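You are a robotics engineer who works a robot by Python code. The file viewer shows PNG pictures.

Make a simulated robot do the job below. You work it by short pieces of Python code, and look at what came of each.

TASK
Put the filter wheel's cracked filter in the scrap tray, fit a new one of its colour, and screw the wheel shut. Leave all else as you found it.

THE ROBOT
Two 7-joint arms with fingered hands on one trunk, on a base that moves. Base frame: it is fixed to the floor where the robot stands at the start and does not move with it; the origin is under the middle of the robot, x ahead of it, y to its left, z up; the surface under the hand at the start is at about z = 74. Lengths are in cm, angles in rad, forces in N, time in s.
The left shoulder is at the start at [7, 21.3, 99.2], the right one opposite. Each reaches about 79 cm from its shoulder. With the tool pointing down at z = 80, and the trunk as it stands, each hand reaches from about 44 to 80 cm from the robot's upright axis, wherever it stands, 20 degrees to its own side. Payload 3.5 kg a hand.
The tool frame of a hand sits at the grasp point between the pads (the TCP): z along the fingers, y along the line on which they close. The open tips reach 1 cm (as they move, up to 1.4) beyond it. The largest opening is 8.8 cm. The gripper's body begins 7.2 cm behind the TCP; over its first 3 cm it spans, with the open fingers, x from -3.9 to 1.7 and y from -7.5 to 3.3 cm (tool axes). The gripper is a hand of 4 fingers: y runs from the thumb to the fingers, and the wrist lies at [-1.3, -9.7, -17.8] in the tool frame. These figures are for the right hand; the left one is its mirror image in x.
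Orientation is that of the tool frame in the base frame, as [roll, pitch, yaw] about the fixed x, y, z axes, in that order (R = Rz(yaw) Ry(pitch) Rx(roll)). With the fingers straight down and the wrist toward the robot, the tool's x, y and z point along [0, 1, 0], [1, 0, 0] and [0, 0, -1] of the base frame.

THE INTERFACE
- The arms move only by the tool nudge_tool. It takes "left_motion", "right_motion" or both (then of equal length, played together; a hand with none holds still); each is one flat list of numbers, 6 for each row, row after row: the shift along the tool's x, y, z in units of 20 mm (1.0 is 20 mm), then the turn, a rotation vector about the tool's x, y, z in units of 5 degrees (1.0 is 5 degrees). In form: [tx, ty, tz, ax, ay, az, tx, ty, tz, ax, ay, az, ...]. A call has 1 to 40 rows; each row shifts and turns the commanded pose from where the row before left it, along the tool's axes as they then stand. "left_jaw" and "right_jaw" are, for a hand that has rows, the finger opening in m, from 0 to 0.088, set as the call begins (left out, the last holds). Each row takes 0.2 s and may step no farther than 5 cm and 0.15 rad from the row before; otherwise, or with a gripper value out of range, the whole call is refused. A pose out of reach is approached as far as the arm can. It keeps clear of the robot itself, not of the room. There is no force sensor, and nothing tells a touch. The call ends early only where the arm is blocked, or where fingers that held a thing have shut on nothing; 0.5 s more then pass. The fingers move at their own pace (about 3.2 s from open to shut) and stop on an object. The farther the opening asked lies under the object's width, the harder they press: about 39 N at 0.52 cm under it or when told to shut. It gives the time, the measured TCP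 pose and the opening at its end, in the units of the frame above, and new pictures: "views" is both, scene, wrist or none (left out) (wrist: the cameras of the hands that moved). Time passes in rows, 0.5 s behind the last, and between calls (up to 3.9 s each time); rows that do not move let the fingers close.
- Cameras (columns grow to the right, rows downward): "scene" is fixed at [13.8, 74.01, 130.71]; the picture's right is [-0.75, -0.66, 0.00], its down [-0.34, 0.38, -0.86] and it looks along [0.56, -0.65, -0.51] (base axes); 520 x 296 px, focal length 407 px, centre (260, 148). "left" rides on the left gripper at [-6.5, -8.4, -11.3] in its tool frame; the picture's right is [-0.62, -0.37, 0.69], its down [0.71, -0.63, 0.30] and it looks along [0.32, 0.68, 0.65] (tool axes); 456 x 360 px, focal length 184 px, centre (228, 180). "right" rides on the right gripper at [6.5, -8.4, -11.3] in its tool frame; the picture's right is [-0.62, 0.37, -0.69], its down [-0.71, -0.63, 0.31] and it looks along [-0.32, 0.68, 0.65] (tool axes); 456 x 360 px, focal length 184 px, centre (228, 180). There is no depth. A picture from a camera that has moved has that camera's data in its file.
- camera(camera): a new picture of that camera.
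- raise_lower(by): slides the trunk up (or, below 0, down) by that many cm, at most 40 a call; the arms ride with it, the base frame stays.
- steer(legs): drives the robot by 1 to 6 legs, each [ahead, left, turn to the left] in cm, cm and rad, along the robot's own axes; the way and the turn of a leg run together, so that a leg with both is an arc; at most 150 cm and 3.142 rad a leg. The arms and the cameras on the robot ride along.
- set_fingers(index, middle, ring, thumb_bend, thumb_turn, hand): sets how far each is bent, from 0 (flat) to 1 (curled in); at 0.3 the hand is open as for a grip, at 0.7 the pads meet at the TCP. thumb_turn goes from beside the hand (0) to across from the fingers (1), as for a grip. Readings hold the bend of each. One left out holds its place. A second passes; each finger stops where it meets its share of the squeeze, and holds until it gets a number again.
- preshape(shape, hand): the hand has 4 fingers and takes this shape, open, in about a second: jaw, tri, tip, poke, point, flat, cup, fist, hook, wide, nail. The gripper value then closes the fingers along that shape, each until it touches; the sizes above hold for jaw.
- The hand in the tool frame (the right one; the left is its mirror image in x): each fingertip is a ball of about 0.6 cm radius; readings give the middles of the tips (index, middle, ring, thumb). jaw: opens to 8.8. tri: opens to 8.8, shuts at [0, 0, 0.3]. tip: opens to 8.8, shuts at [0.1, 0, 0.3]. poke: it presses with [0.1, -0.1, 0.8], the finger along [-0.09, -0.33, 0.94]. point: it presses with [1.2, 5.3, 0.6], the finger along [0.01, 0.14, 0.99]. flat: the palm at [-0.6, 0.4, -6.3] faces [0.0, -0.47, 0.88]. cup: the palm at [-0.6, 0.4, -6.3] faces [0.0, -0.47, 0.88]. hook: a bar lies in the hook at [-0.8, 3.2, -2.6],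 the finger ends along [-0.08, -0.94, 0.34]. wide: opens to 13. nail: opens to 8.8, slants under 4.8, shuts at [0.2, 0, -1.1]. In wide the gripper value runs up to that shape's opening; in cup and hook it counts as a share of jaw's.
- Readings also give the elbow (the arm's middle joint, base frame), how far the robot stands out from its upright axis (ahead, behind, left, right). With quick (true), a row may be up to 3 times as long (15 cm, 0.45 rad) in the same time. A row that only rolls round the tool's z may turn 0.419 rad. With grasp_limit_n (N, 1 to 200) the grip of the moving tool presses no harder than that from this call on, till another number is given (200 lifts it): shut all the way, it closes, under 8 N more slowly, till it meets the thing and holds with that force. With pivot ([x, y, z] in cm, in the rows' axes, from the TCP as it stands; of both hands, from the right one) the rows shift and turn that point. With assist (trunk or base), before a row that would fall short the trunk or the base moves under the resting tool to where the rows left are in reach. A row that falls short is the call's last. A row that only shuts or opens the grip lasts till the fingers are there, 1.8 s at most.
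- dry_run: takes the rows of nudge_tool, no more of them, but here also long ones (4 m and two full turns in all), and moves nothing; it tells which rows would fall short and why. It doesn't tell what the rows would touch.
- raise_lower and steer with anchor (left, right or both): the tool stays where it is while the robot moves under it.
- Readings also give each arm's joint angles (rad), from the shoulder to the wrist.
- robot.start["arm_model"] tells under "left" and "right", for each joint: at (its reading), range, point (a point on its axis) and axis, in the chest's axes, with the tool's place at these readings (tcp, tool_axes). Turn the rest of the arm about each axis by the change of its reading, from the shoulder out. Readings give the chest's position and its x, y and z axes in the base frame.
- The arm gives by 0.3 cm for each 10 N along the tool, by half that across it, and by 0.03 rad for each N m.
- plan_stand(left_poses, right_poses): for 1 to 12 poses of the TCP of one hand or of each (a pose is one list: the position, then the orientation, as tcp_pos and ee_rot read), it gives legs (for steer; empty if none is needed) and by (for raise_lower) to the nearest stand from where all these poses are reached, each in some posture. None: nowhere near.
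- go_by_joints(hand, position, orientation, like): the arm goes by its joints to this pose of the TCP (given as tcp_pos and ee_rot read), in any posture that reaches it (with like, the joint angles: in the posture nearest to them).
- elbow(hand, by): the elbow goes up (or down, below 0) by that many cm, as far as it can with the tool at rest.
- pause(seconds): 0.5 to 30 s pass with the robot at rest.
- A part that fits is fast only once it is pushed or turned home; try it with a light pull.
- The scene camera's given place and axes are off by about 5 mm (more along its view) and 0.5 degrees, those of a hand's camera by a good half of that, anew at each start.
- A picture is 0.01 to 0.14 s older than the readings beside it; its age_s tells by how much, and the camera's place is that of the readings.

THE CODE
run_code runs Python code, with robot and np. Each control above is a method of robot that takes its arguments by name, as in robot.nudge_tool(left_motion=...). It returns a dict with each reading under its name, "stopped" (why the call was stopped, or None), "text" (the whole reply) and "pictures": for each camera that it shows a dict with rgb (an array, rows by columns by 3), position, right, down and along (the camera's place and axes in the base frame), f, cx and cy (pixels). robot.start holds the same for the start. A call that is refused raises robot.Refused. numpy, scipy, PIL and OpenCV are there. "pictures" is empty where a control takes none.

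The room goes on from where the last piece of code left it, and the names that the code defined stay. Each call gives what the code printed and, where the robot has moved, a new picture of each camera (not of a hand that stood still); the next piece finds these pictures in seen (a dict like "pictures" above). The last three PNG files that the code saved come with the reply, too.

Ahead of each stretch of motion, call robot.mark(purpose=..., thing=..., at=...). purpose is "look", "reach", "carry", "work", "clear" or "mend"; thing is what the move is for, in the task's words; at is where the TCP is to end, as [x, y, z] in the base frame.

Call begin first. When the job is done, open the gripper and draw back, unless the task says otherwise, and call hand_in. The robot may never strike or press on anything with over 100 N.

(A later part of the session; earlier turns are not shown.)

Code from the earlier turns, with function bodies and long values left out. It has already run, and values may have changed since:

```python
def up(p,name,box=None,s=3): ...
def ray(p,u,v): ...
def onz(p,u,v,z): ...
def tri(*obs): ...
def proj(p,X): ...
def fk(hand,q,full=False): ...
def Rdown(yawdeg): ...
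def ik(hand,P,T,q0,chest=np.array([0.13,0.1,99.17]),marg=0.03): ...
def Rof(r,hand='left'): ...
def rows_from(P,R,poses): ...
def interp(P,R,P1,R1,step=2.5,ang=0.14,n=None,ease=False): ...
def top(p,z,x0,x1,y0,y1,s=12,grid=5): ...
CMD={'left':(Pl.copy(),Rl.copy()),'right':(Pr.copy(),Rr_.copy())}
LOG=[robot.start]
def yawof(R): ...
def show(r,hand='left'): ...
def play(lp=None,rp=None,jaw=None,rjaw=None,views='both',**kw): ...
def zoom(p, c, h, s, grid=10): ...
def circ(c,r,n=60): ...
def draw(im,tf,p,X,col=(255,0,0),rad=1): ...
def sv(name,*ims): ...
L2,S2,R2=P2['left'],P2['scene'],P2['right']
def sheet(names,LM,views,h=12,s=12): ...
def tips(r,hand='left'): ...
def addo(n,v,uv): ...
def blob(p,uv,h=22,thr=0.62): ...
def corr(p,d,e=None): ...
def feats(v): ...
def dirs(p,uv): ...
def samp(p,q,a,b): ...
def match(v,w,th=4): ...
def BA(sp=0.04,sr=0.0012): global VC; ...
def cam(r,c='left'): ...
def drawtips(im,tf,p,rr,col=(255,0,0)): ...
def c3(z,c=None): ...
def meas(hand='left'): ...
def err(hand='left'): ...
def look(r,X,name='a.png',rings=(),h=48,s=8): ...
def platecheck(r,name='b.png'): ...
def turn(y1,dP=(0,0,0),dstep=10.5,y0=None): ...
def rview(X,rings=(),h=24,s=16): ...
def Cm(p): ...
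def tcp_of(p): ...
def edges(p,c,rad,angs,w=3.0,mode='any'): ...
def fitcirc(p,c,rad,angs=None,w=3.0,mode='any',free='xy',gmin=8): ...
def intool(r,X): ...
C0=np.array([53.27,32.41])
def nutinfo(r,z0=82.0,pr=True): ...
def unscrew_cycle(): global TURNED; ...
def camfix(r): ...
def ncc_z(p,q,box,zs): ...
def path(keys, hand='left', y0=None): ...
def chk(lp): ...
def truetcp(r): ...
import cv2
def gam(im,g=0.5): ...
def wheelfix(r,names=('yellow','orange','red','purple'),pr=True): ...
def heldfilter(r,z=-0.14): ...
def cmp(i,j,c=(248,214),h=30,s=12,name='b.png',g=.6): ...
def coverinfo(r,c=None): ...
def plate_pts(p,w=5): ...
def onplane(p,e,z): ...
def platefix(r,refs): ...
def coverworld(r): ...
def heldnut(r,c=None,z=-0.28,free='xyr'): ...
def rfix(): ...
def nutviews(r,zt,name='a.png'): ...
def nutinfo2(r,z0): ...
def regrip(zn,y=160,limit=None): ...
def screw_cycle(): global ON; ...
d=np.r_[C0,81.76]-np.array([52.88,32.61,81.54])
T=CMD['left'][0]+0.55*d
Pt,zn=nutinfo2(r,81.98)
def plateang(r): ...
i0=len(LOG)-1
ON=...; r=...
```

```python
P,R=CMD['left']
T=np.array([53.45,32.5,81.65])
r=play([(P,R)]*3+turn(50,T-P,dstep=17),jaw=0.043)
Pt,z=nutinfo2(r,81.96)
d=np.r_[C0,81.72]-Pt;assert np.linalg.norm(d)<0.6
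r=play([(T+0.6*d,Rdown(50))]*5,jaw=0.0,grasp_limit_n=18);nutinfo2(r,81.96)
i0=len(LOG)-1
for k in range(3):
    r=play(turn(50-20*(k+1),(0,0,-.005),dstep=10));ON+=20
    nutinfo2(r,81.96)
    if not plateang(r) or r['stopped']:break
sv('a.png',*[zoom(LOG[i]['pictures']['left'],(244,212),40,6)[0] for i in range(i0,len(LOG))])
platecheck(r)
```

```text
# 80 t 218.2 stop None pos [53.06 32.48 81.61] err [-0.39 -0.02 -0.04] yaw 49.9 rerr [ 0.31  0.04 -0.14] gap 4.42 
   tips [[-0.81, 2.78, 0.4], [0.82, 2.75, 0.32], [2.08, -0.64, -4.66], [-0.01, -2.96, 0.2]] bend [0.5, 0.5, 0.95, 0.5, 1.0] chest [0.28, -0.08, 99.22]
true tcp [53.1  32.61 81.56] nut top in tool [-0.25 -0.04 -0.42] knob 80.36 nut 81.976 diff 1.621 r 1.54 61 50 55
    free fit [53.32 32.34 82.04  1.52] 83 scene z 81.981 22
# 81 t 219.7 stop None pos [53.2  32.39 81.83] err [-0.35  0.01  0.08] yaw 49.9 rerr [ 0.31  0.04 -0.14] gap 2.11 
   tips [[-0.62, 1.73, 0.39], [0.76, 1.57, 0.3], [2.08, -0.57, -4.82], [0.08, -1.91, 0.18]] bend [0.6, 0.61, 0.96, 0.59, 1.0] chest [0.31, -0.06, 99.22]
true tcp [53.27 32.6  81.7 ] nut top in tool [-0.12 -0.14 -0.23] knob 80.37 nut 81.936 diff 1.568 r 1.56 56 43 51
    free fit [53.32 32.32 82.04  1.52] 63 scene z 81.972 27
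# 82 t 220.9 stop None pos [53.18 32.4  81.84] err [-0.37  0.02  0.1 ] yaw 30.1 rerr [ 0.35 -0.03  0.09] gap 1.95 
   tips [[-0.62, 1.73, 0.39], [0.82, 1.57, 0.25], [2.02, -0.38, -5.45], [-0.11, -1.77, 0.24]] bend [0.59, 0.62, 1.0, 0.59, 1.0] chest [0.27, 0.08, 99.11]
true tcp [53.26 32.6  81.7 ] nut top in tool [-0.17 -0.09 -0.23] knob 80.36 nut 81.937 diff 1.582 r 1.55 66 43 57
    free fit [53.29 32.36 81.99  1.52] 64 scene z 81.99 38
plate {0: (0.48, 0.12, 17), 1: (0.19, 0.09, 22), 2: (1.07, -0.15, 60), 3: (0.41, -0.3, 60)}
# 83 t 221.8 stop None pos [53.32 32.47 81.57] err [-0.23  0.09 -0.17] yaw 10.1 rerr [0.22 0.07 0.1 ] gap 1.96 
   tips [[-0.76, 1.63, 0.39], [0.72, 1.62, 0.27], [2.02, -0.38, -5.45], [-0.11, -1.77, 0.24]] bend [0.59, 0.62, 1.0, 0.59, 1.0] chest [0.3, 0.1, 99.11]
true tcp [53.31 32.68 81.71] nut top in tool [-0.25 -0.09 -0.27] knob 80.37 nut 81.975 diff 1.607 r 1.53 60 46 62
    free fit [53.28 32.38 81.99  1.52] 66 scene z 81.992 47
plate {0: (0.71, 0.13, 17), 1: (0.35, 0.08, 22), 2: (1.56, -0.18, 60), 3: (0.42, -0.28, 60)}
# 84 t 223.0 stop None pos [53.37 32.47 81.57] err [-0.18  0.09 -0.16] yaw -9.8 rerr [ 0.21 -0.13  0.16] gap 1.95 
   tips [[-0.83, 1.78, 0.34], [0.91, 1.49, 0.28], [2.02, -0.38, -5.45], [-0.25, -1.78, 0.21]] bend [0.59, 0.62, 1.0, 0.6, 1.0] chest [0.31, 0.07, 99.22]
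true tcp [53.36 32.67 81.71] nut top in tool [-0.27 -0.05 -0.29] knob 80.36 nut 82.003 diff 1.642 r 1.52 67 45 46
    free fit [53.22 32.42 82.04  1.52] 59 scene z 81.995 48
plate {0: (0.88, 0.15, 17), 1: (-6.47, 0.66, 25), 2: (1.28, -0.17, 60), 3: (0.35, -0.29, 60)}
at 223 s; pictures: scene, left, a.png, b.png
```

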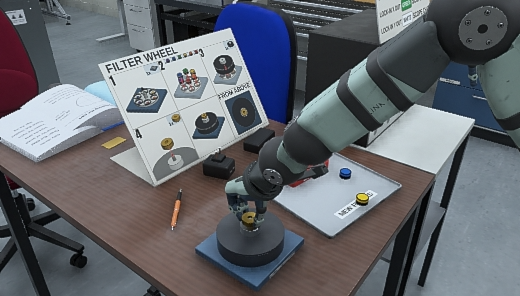

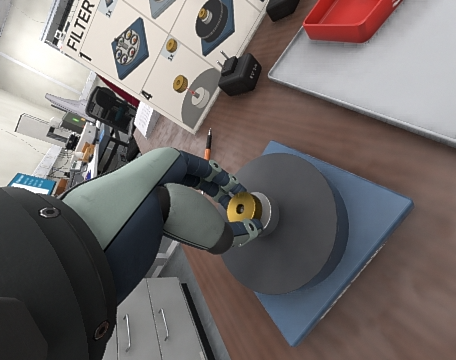

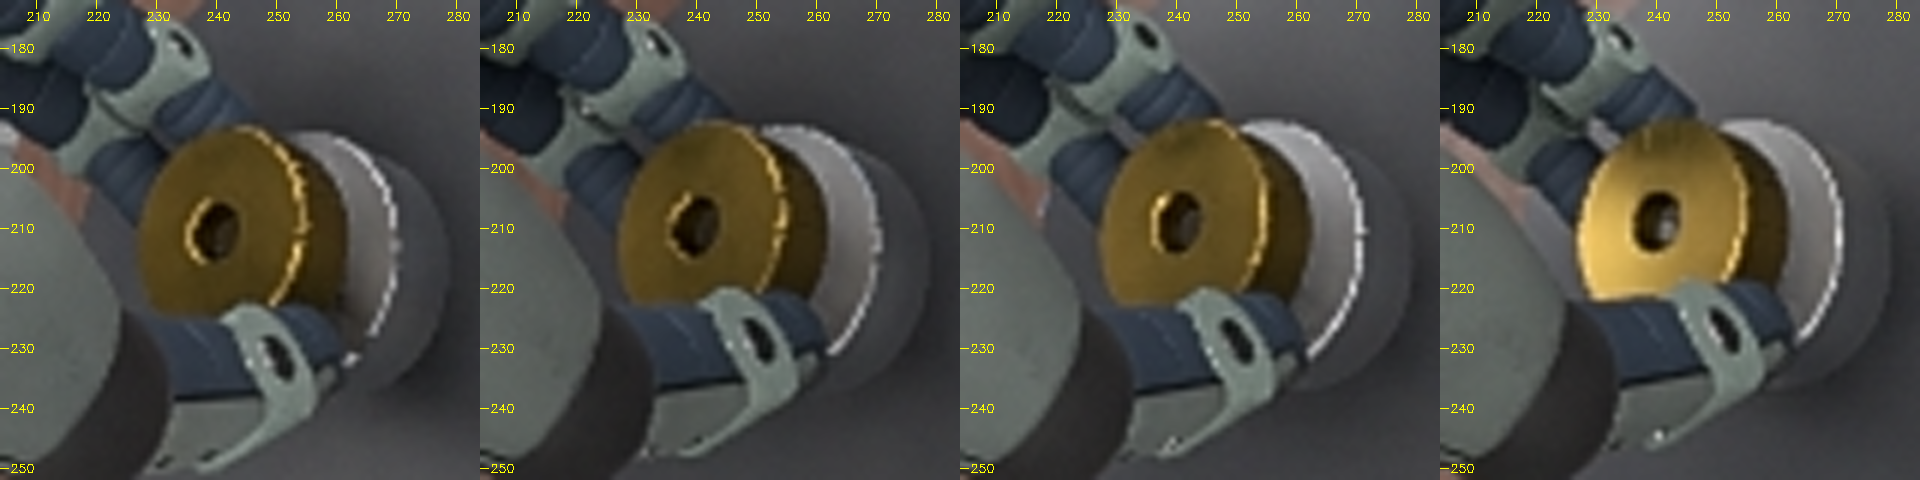

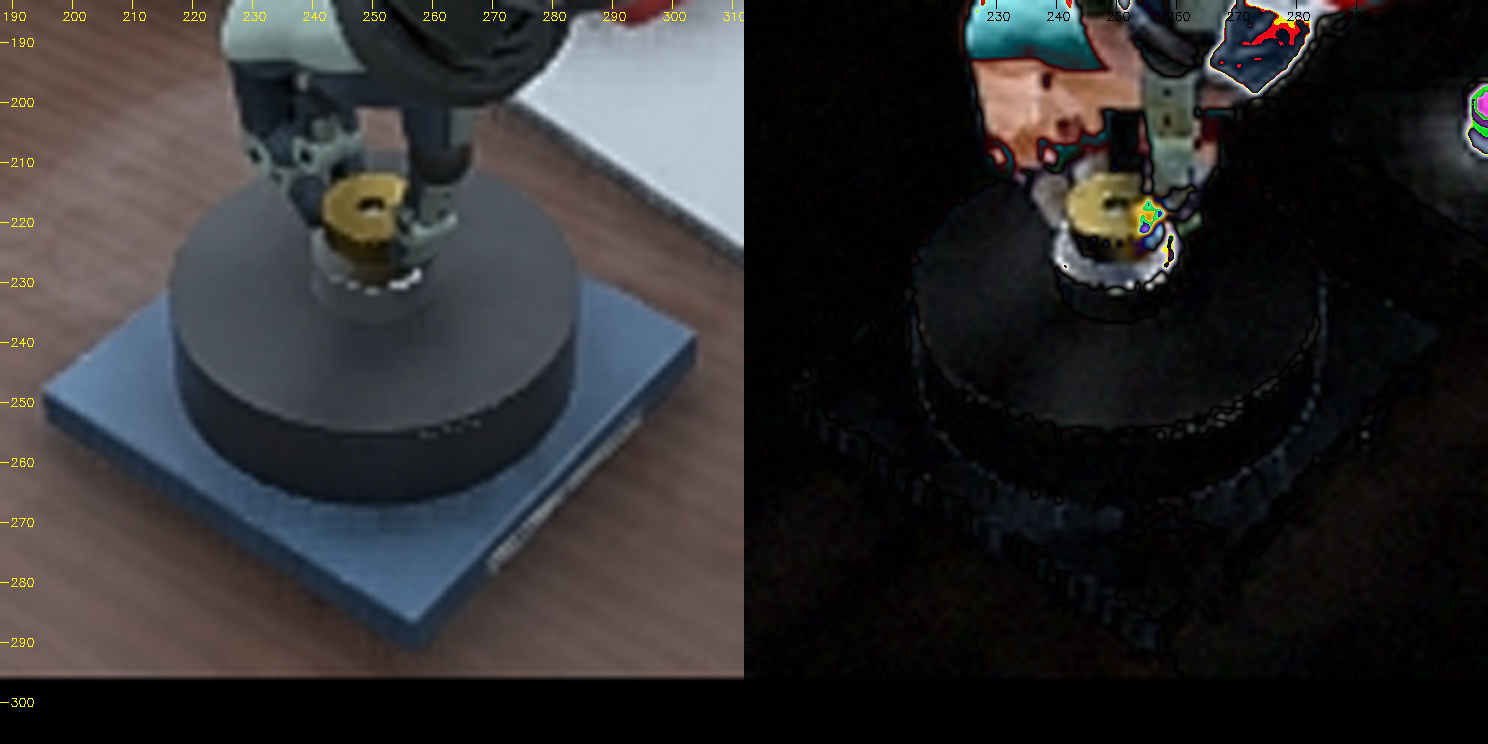

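```python
i0=len(LOG)-1
for k in range(2):
    r=play(turn(-10-20*(k+1),(-.02,-.06,-.01),dstep=10));ON+=20
    nutinfo2(r,81.96)
    if not plateang(r) or r['stopped']:break
sv('a.png',*[zoom(LOG[i]['pictures']['left'],(244,212),40,6)[0] for i in [77]+list(range(i0,len(LOG)))])
platecheck(r)
```

```text
# 85 t 224.0 stop None pos [53.44 32.48 81.81] err [-0.09  0.16  0.09] yaw -29.7 rerr [ 0.13 -0.58  0.27] gap 2.03 
   tips [[-0.83, 1.78, 0.34], [0.91, 1.49, 0.28], [2.02, -0.38, -5.45], [-0.28, -1.64, 0.24]] bend [0.59, 0.62, 1.0, 0.6, 1.0] chest [0.31, 0.12, 99.22]
true tcp [53.39 32.63 81.7 ] nut top in tool [-0.25  0.   -0.32] knob 80.35 nut 82.016 diff 1.667 r 1.51 64 47 52
    free fit [53.23 32.44 82.04  1.52] 56 scene z 81.955 34
plate {0: (0.7, 0.14, 18), 1: (0.31, 0.08, 22), 2: (0.64, -0.14, 60), 3: (0.37, -0.29, 60)}
# 86 t 225.3 stop None pos [53.84 32.58 81.74] err [0.33 0.32 0.03] yaw -49.7 rerr [ 0.22 -1.02  0.33] gap 1.69 
   tips [[-0.78, 1.67, 0.4], [0.77, 1.27, 0.21], [2.02, -0.38, -5.45], [1.12, -0.86, -0.15]] bend [0.6, 0.66, 1.0, 0.62, 1.0] chest [0.65, 0.21, 99.19]
true tcp [53.82 32.7  81.65] nut top in tool [-0.6  -0.13 -0.34] knob 80.36 nut 81.976 diff 1.616 r 1.52 68 59 64
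    free fit [53.27 32.43 81.98  1.52] 65 scene z 81.968 17
plate {0: (0.52, 0.12, 17), 1: (0.26, 0.08, 22), 2: (1.26, -0.18, 60), 3: (0.22, -0.29, 60)}
at 225 s; pictures: scene, left, a.png, b.png
```

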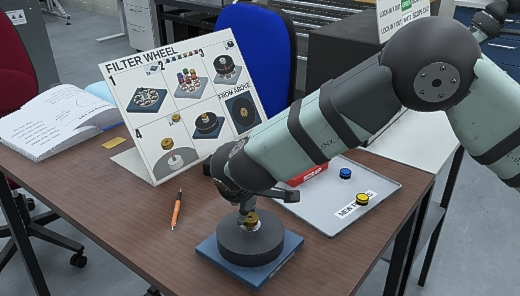

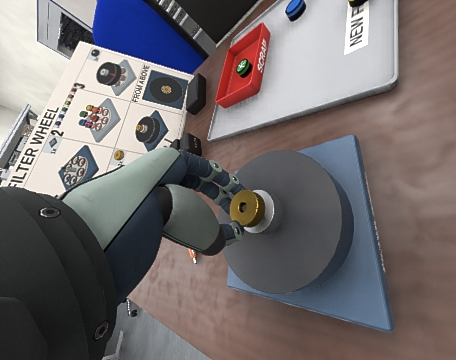

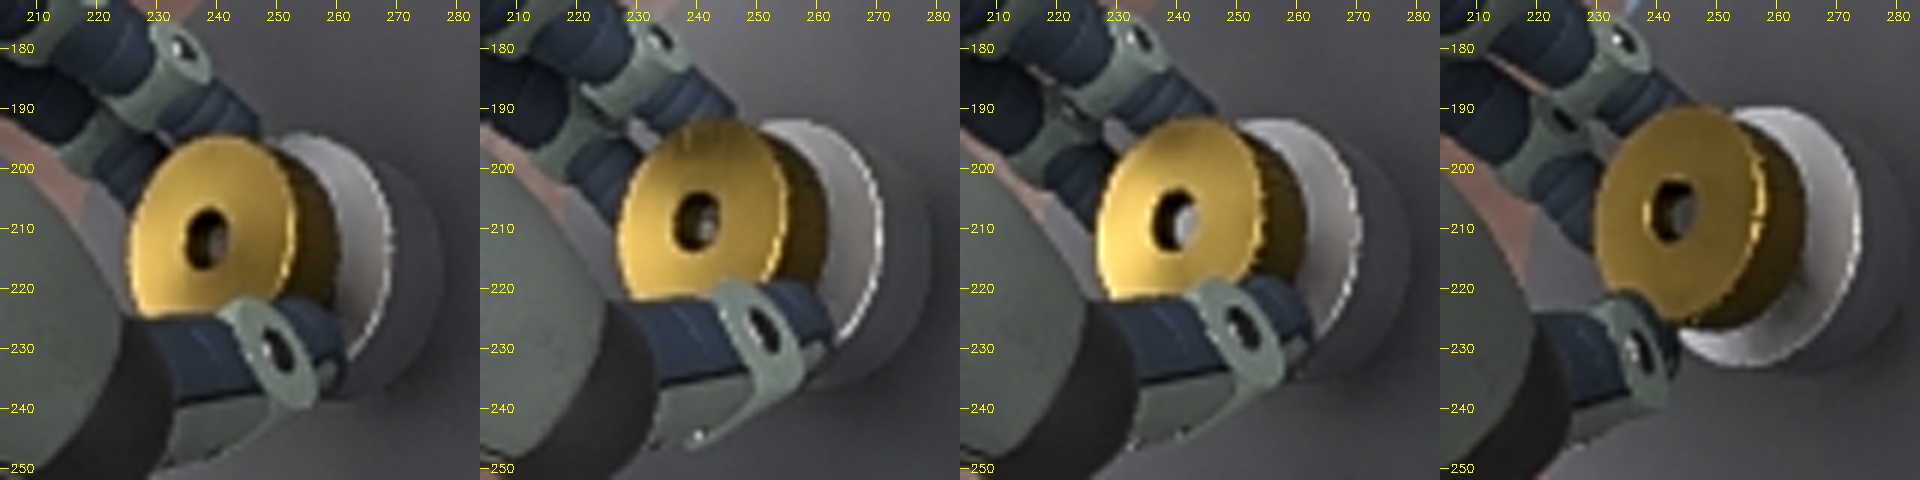

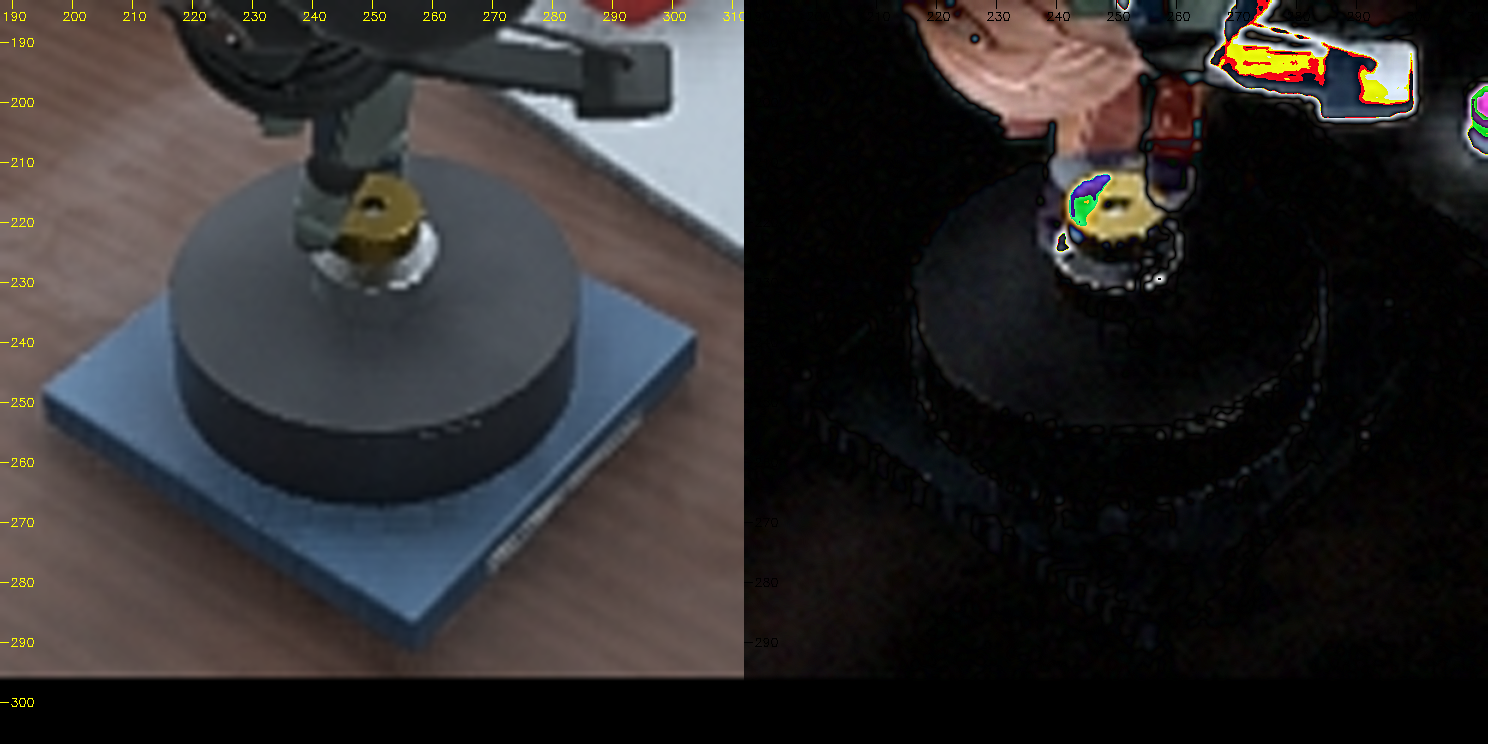

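```python
P,R=CMD['left']
robot.mark(purpose='clear',thing='thumb nut',at=[42,39,95])
r=play([(P,R)]*6+path([(P+[0,0,3.6],-50,3)]),jaw=0.06)
for i in (2,3):nutinfo2(LOG[i],81.96)
print('now');Pt,zn=nutinfo2(r,81.96)
nutviews(r,81.955);platecheck(r)
sv('c.png',*[zoom(cam(x),proj(cam(x),c3(81.5)),26,14)[0] for x in (LOG[3],r)])
```

```text
# 87 t 228.2 stop None pos [53.07 32.33 85.34] err [-0.44  0.07  0.03] yaw -50.0 rerr [ 0.04 -0.19 -0.01] gap 5.98 
   tips [[-0.77, 3.64, 0.32], [0.7, 3.73, 0.37], [2.06, -0.57, -4.74], [-0.05, -3.67, 0.24]] bend [0.43, 0.42, 0.95, 0.43, 0.99] chest [0.3, 0.04, 99.23]
true tcp [48.78 34.84 89.91] nut top in tool [1.88 4.79 7.93] knob 80.37 nut 81.962 diff 1.588 r 1.52 54 51 72
    free fit [53.27 32.4  81.95  1.52] 72 scene z 81.998 49
true tcp [52.78 32.33 85.3 ] nut top in tool [0.49 0.03 3.34] knob 80.36 nut 81.954 diff 1.599 r 1.51 66 51 71
    free fit [53.33 32.34 81.83  1.52] 72 scene z 82.005 54
now
true tcp [53.   32.41 85.28] nut top in tool [0.2  0.17 3.28] knob 80.35 nut 82.002 diff 1.652 r 1.51 65 66 83
    free fit [53.36 32.41 81.88  1.52] 90 scene z 81.942 35
at 228 s; pictures: scene, left, a.png, b.png, c.png
```

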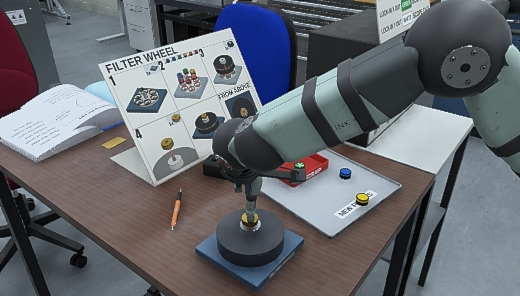

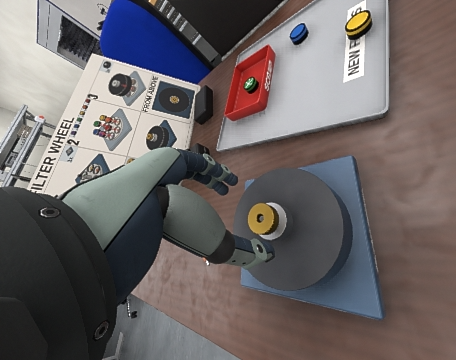

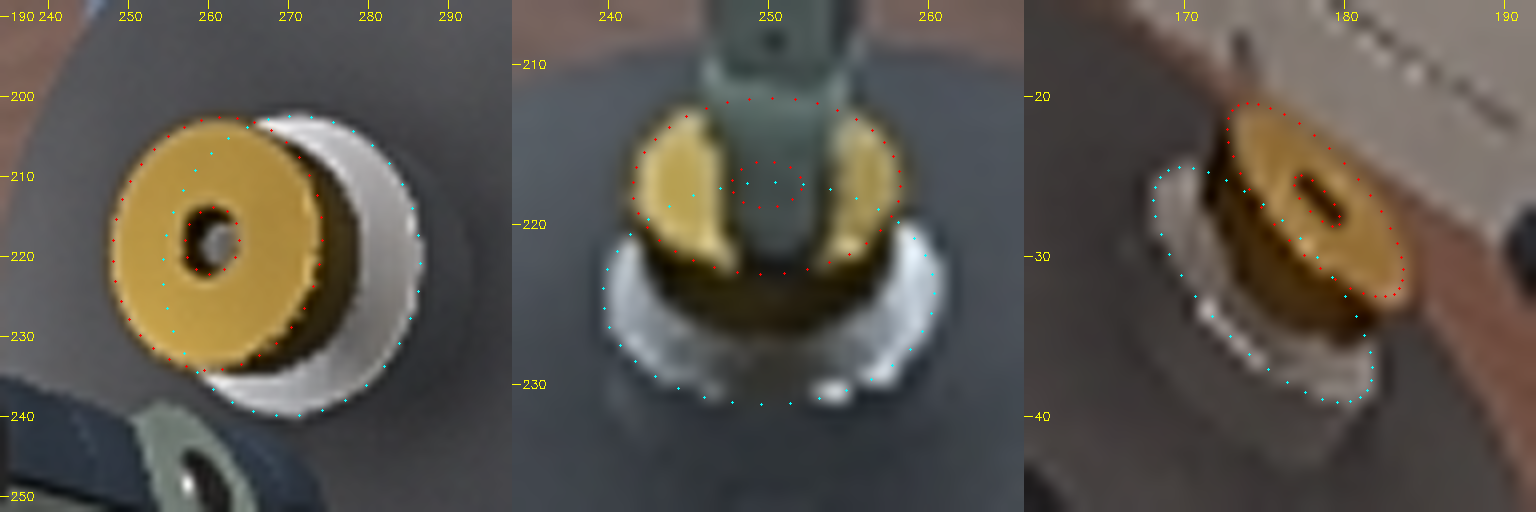

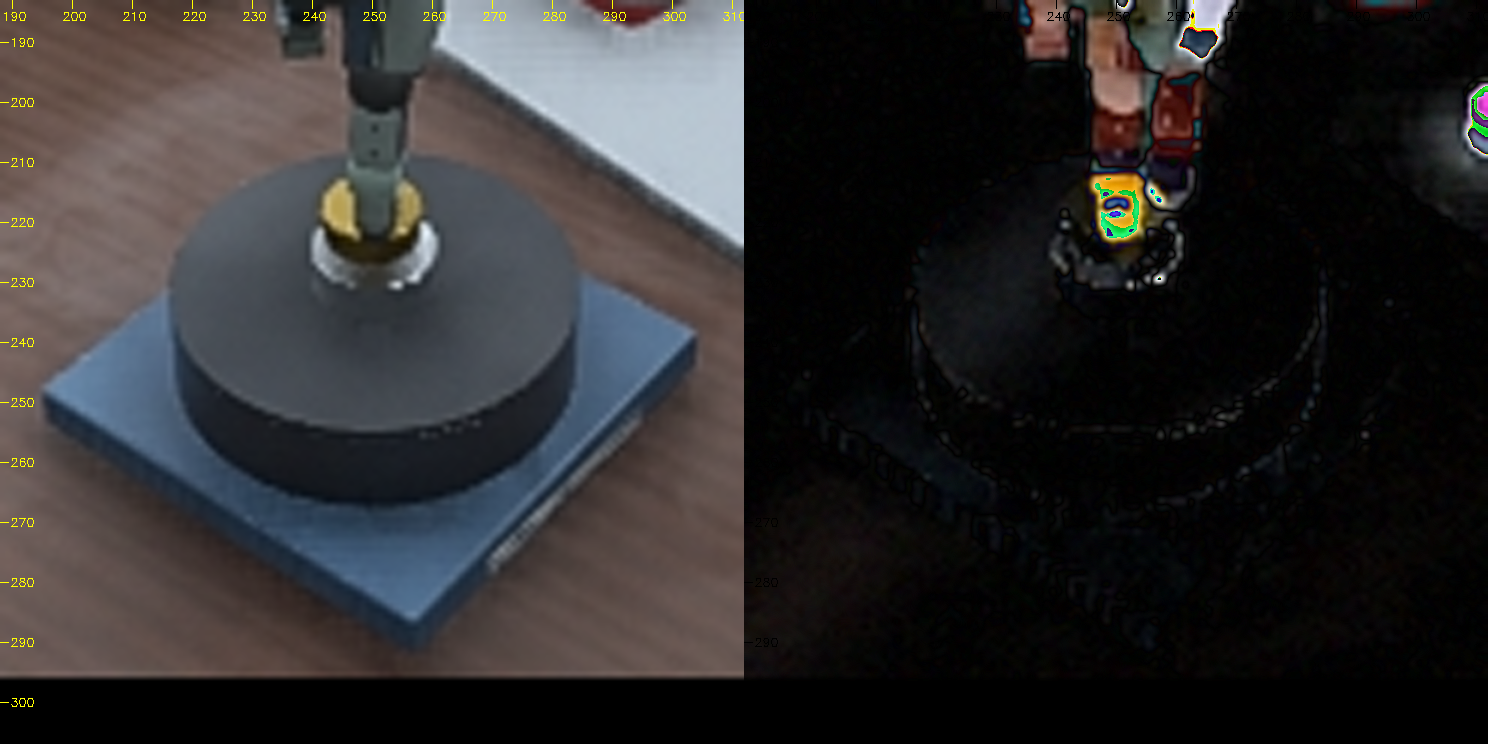

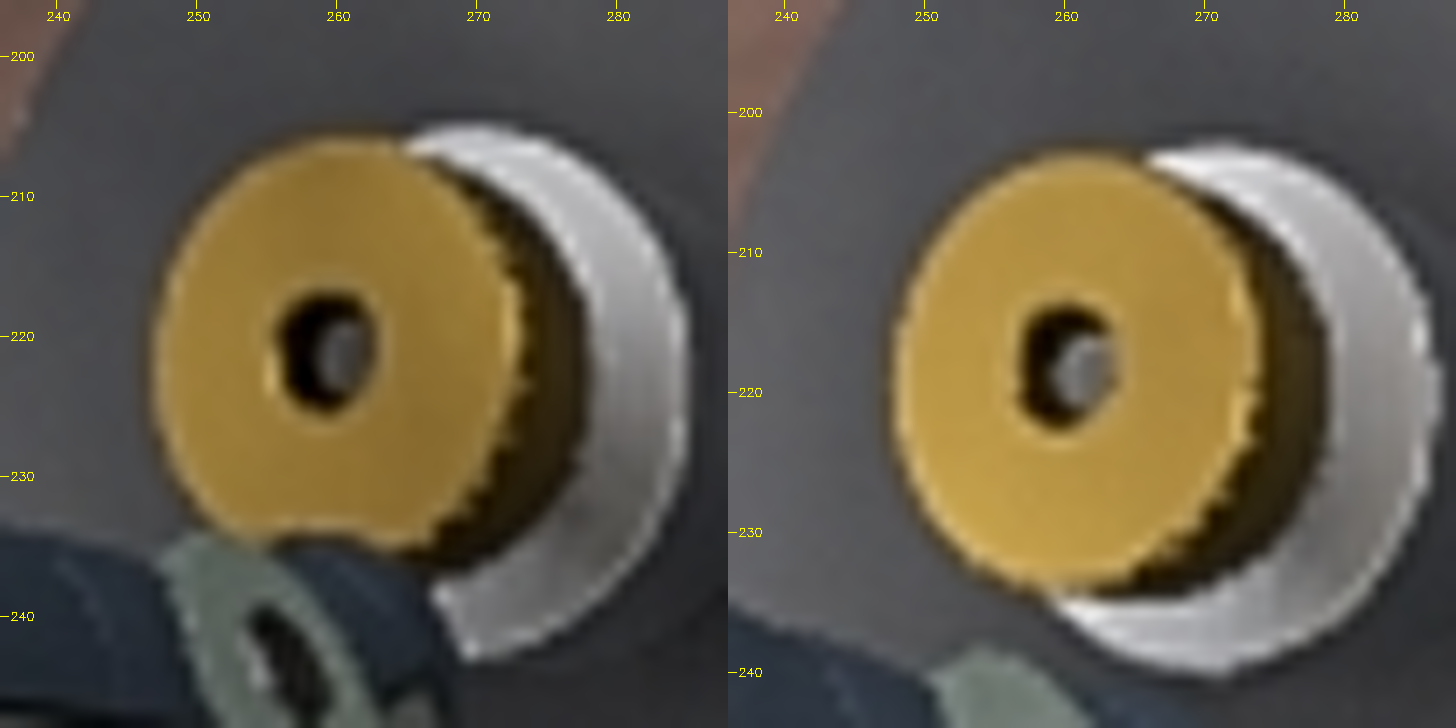

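```python
P,R=CMD['left']
robot.mark(purpose='clear',thing='filter wheel',at=[40,34,98])
lp=path([(P+[-2,.3,5],-45,3),([40,34,98],-15,7)]);chk(lp)
r=play(lp,jaw=0.088)
s=cam(r,'scene')
for x in (LOG[2],LOG[3],r):
    s=cam(x,'scene');print(fitcirc(s,c3(82),1.52,angs=np.r_[np.arange(-20,50,3),np.arange(110,190,3)],w=1.5,mode='gold',free='z',gmin=12))
q=rfix()
for p in (VC['R2'],q):print(fitcirc(p,c3(82),1.52,w=1.5,mode='gold',free='z',gmin=10))
sv('a.png',zoom(S2,(250,222),20,16)[0],zoom(r['pictures']['scene'],(250,222),20,16)[0])
a=S2['rgb'];b=r['pictures']['scene']['rgb']
up(np.vstack([b,np.clip(cv2.absdiff(a,b).astype(int)*2,0,255).astype(np.uint8)]),'b.png',s=2)
```

```text
rows 10 max step 2.66 cm max turn 0.102
every row is in reach

# 88 t 230.5 stop None pos [39.58 34.07 98.2 ] err [-0.42  0.07  0.2 ] yaw -15.2 rerr [-0.09 -0.13 -0.23] gap 8.33 
   tips [[-0.66, 4.86, 0.26], [0.72, 4.99, 0.3], [2.06, -0.57, -4.74], [-0.02, -5.0, 0.06]] bend [0.3, 0.3, 0.95, 0.33, 0.97] chest [0.32, 0.01, 99.15]
(array([53.27, 32.41, 81.99,  1.52]), 31)
(array([53.27, 32.41, 81.99,  1.52]), 10)
(array([53.27, 32.41, 81.96,  1.52]), 35)
(array([53.27, 32.41, 82.05,  1.52]), 24)
(array([53.27, 32.41, 81.96,  1.52]), 30)
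at 231 s; pictures: scene, left, a.png, b.png
```

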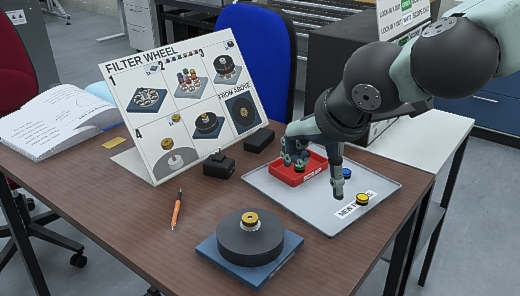

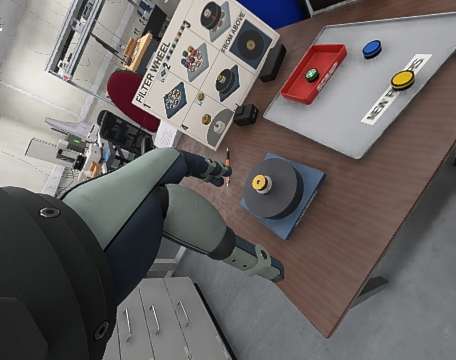

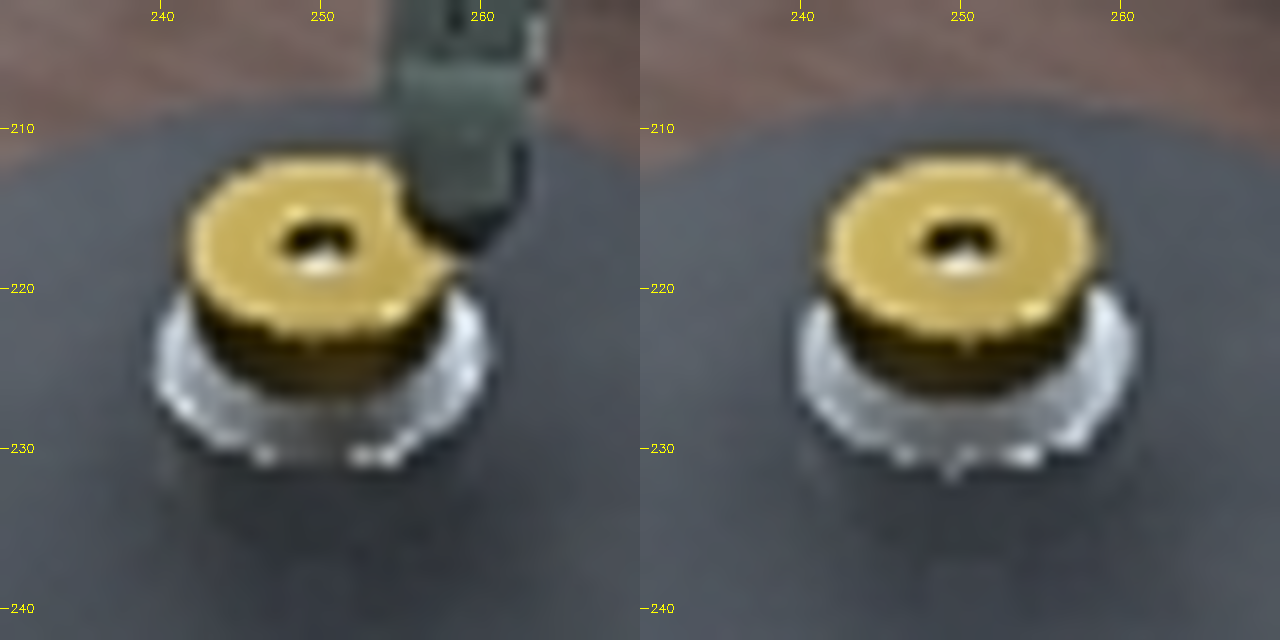

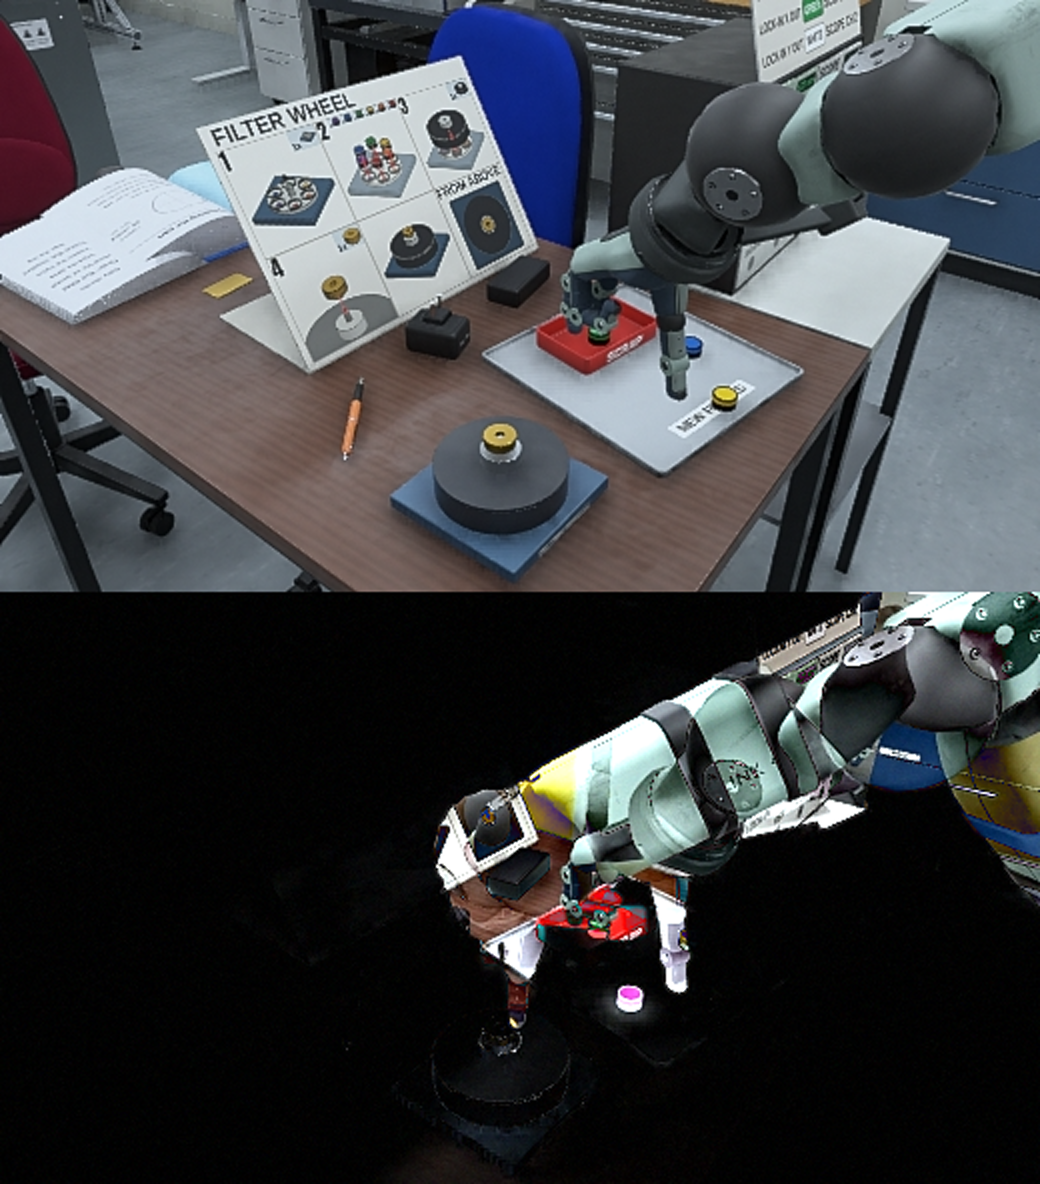

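Request:
hand_in()

```text
Handed in.
```

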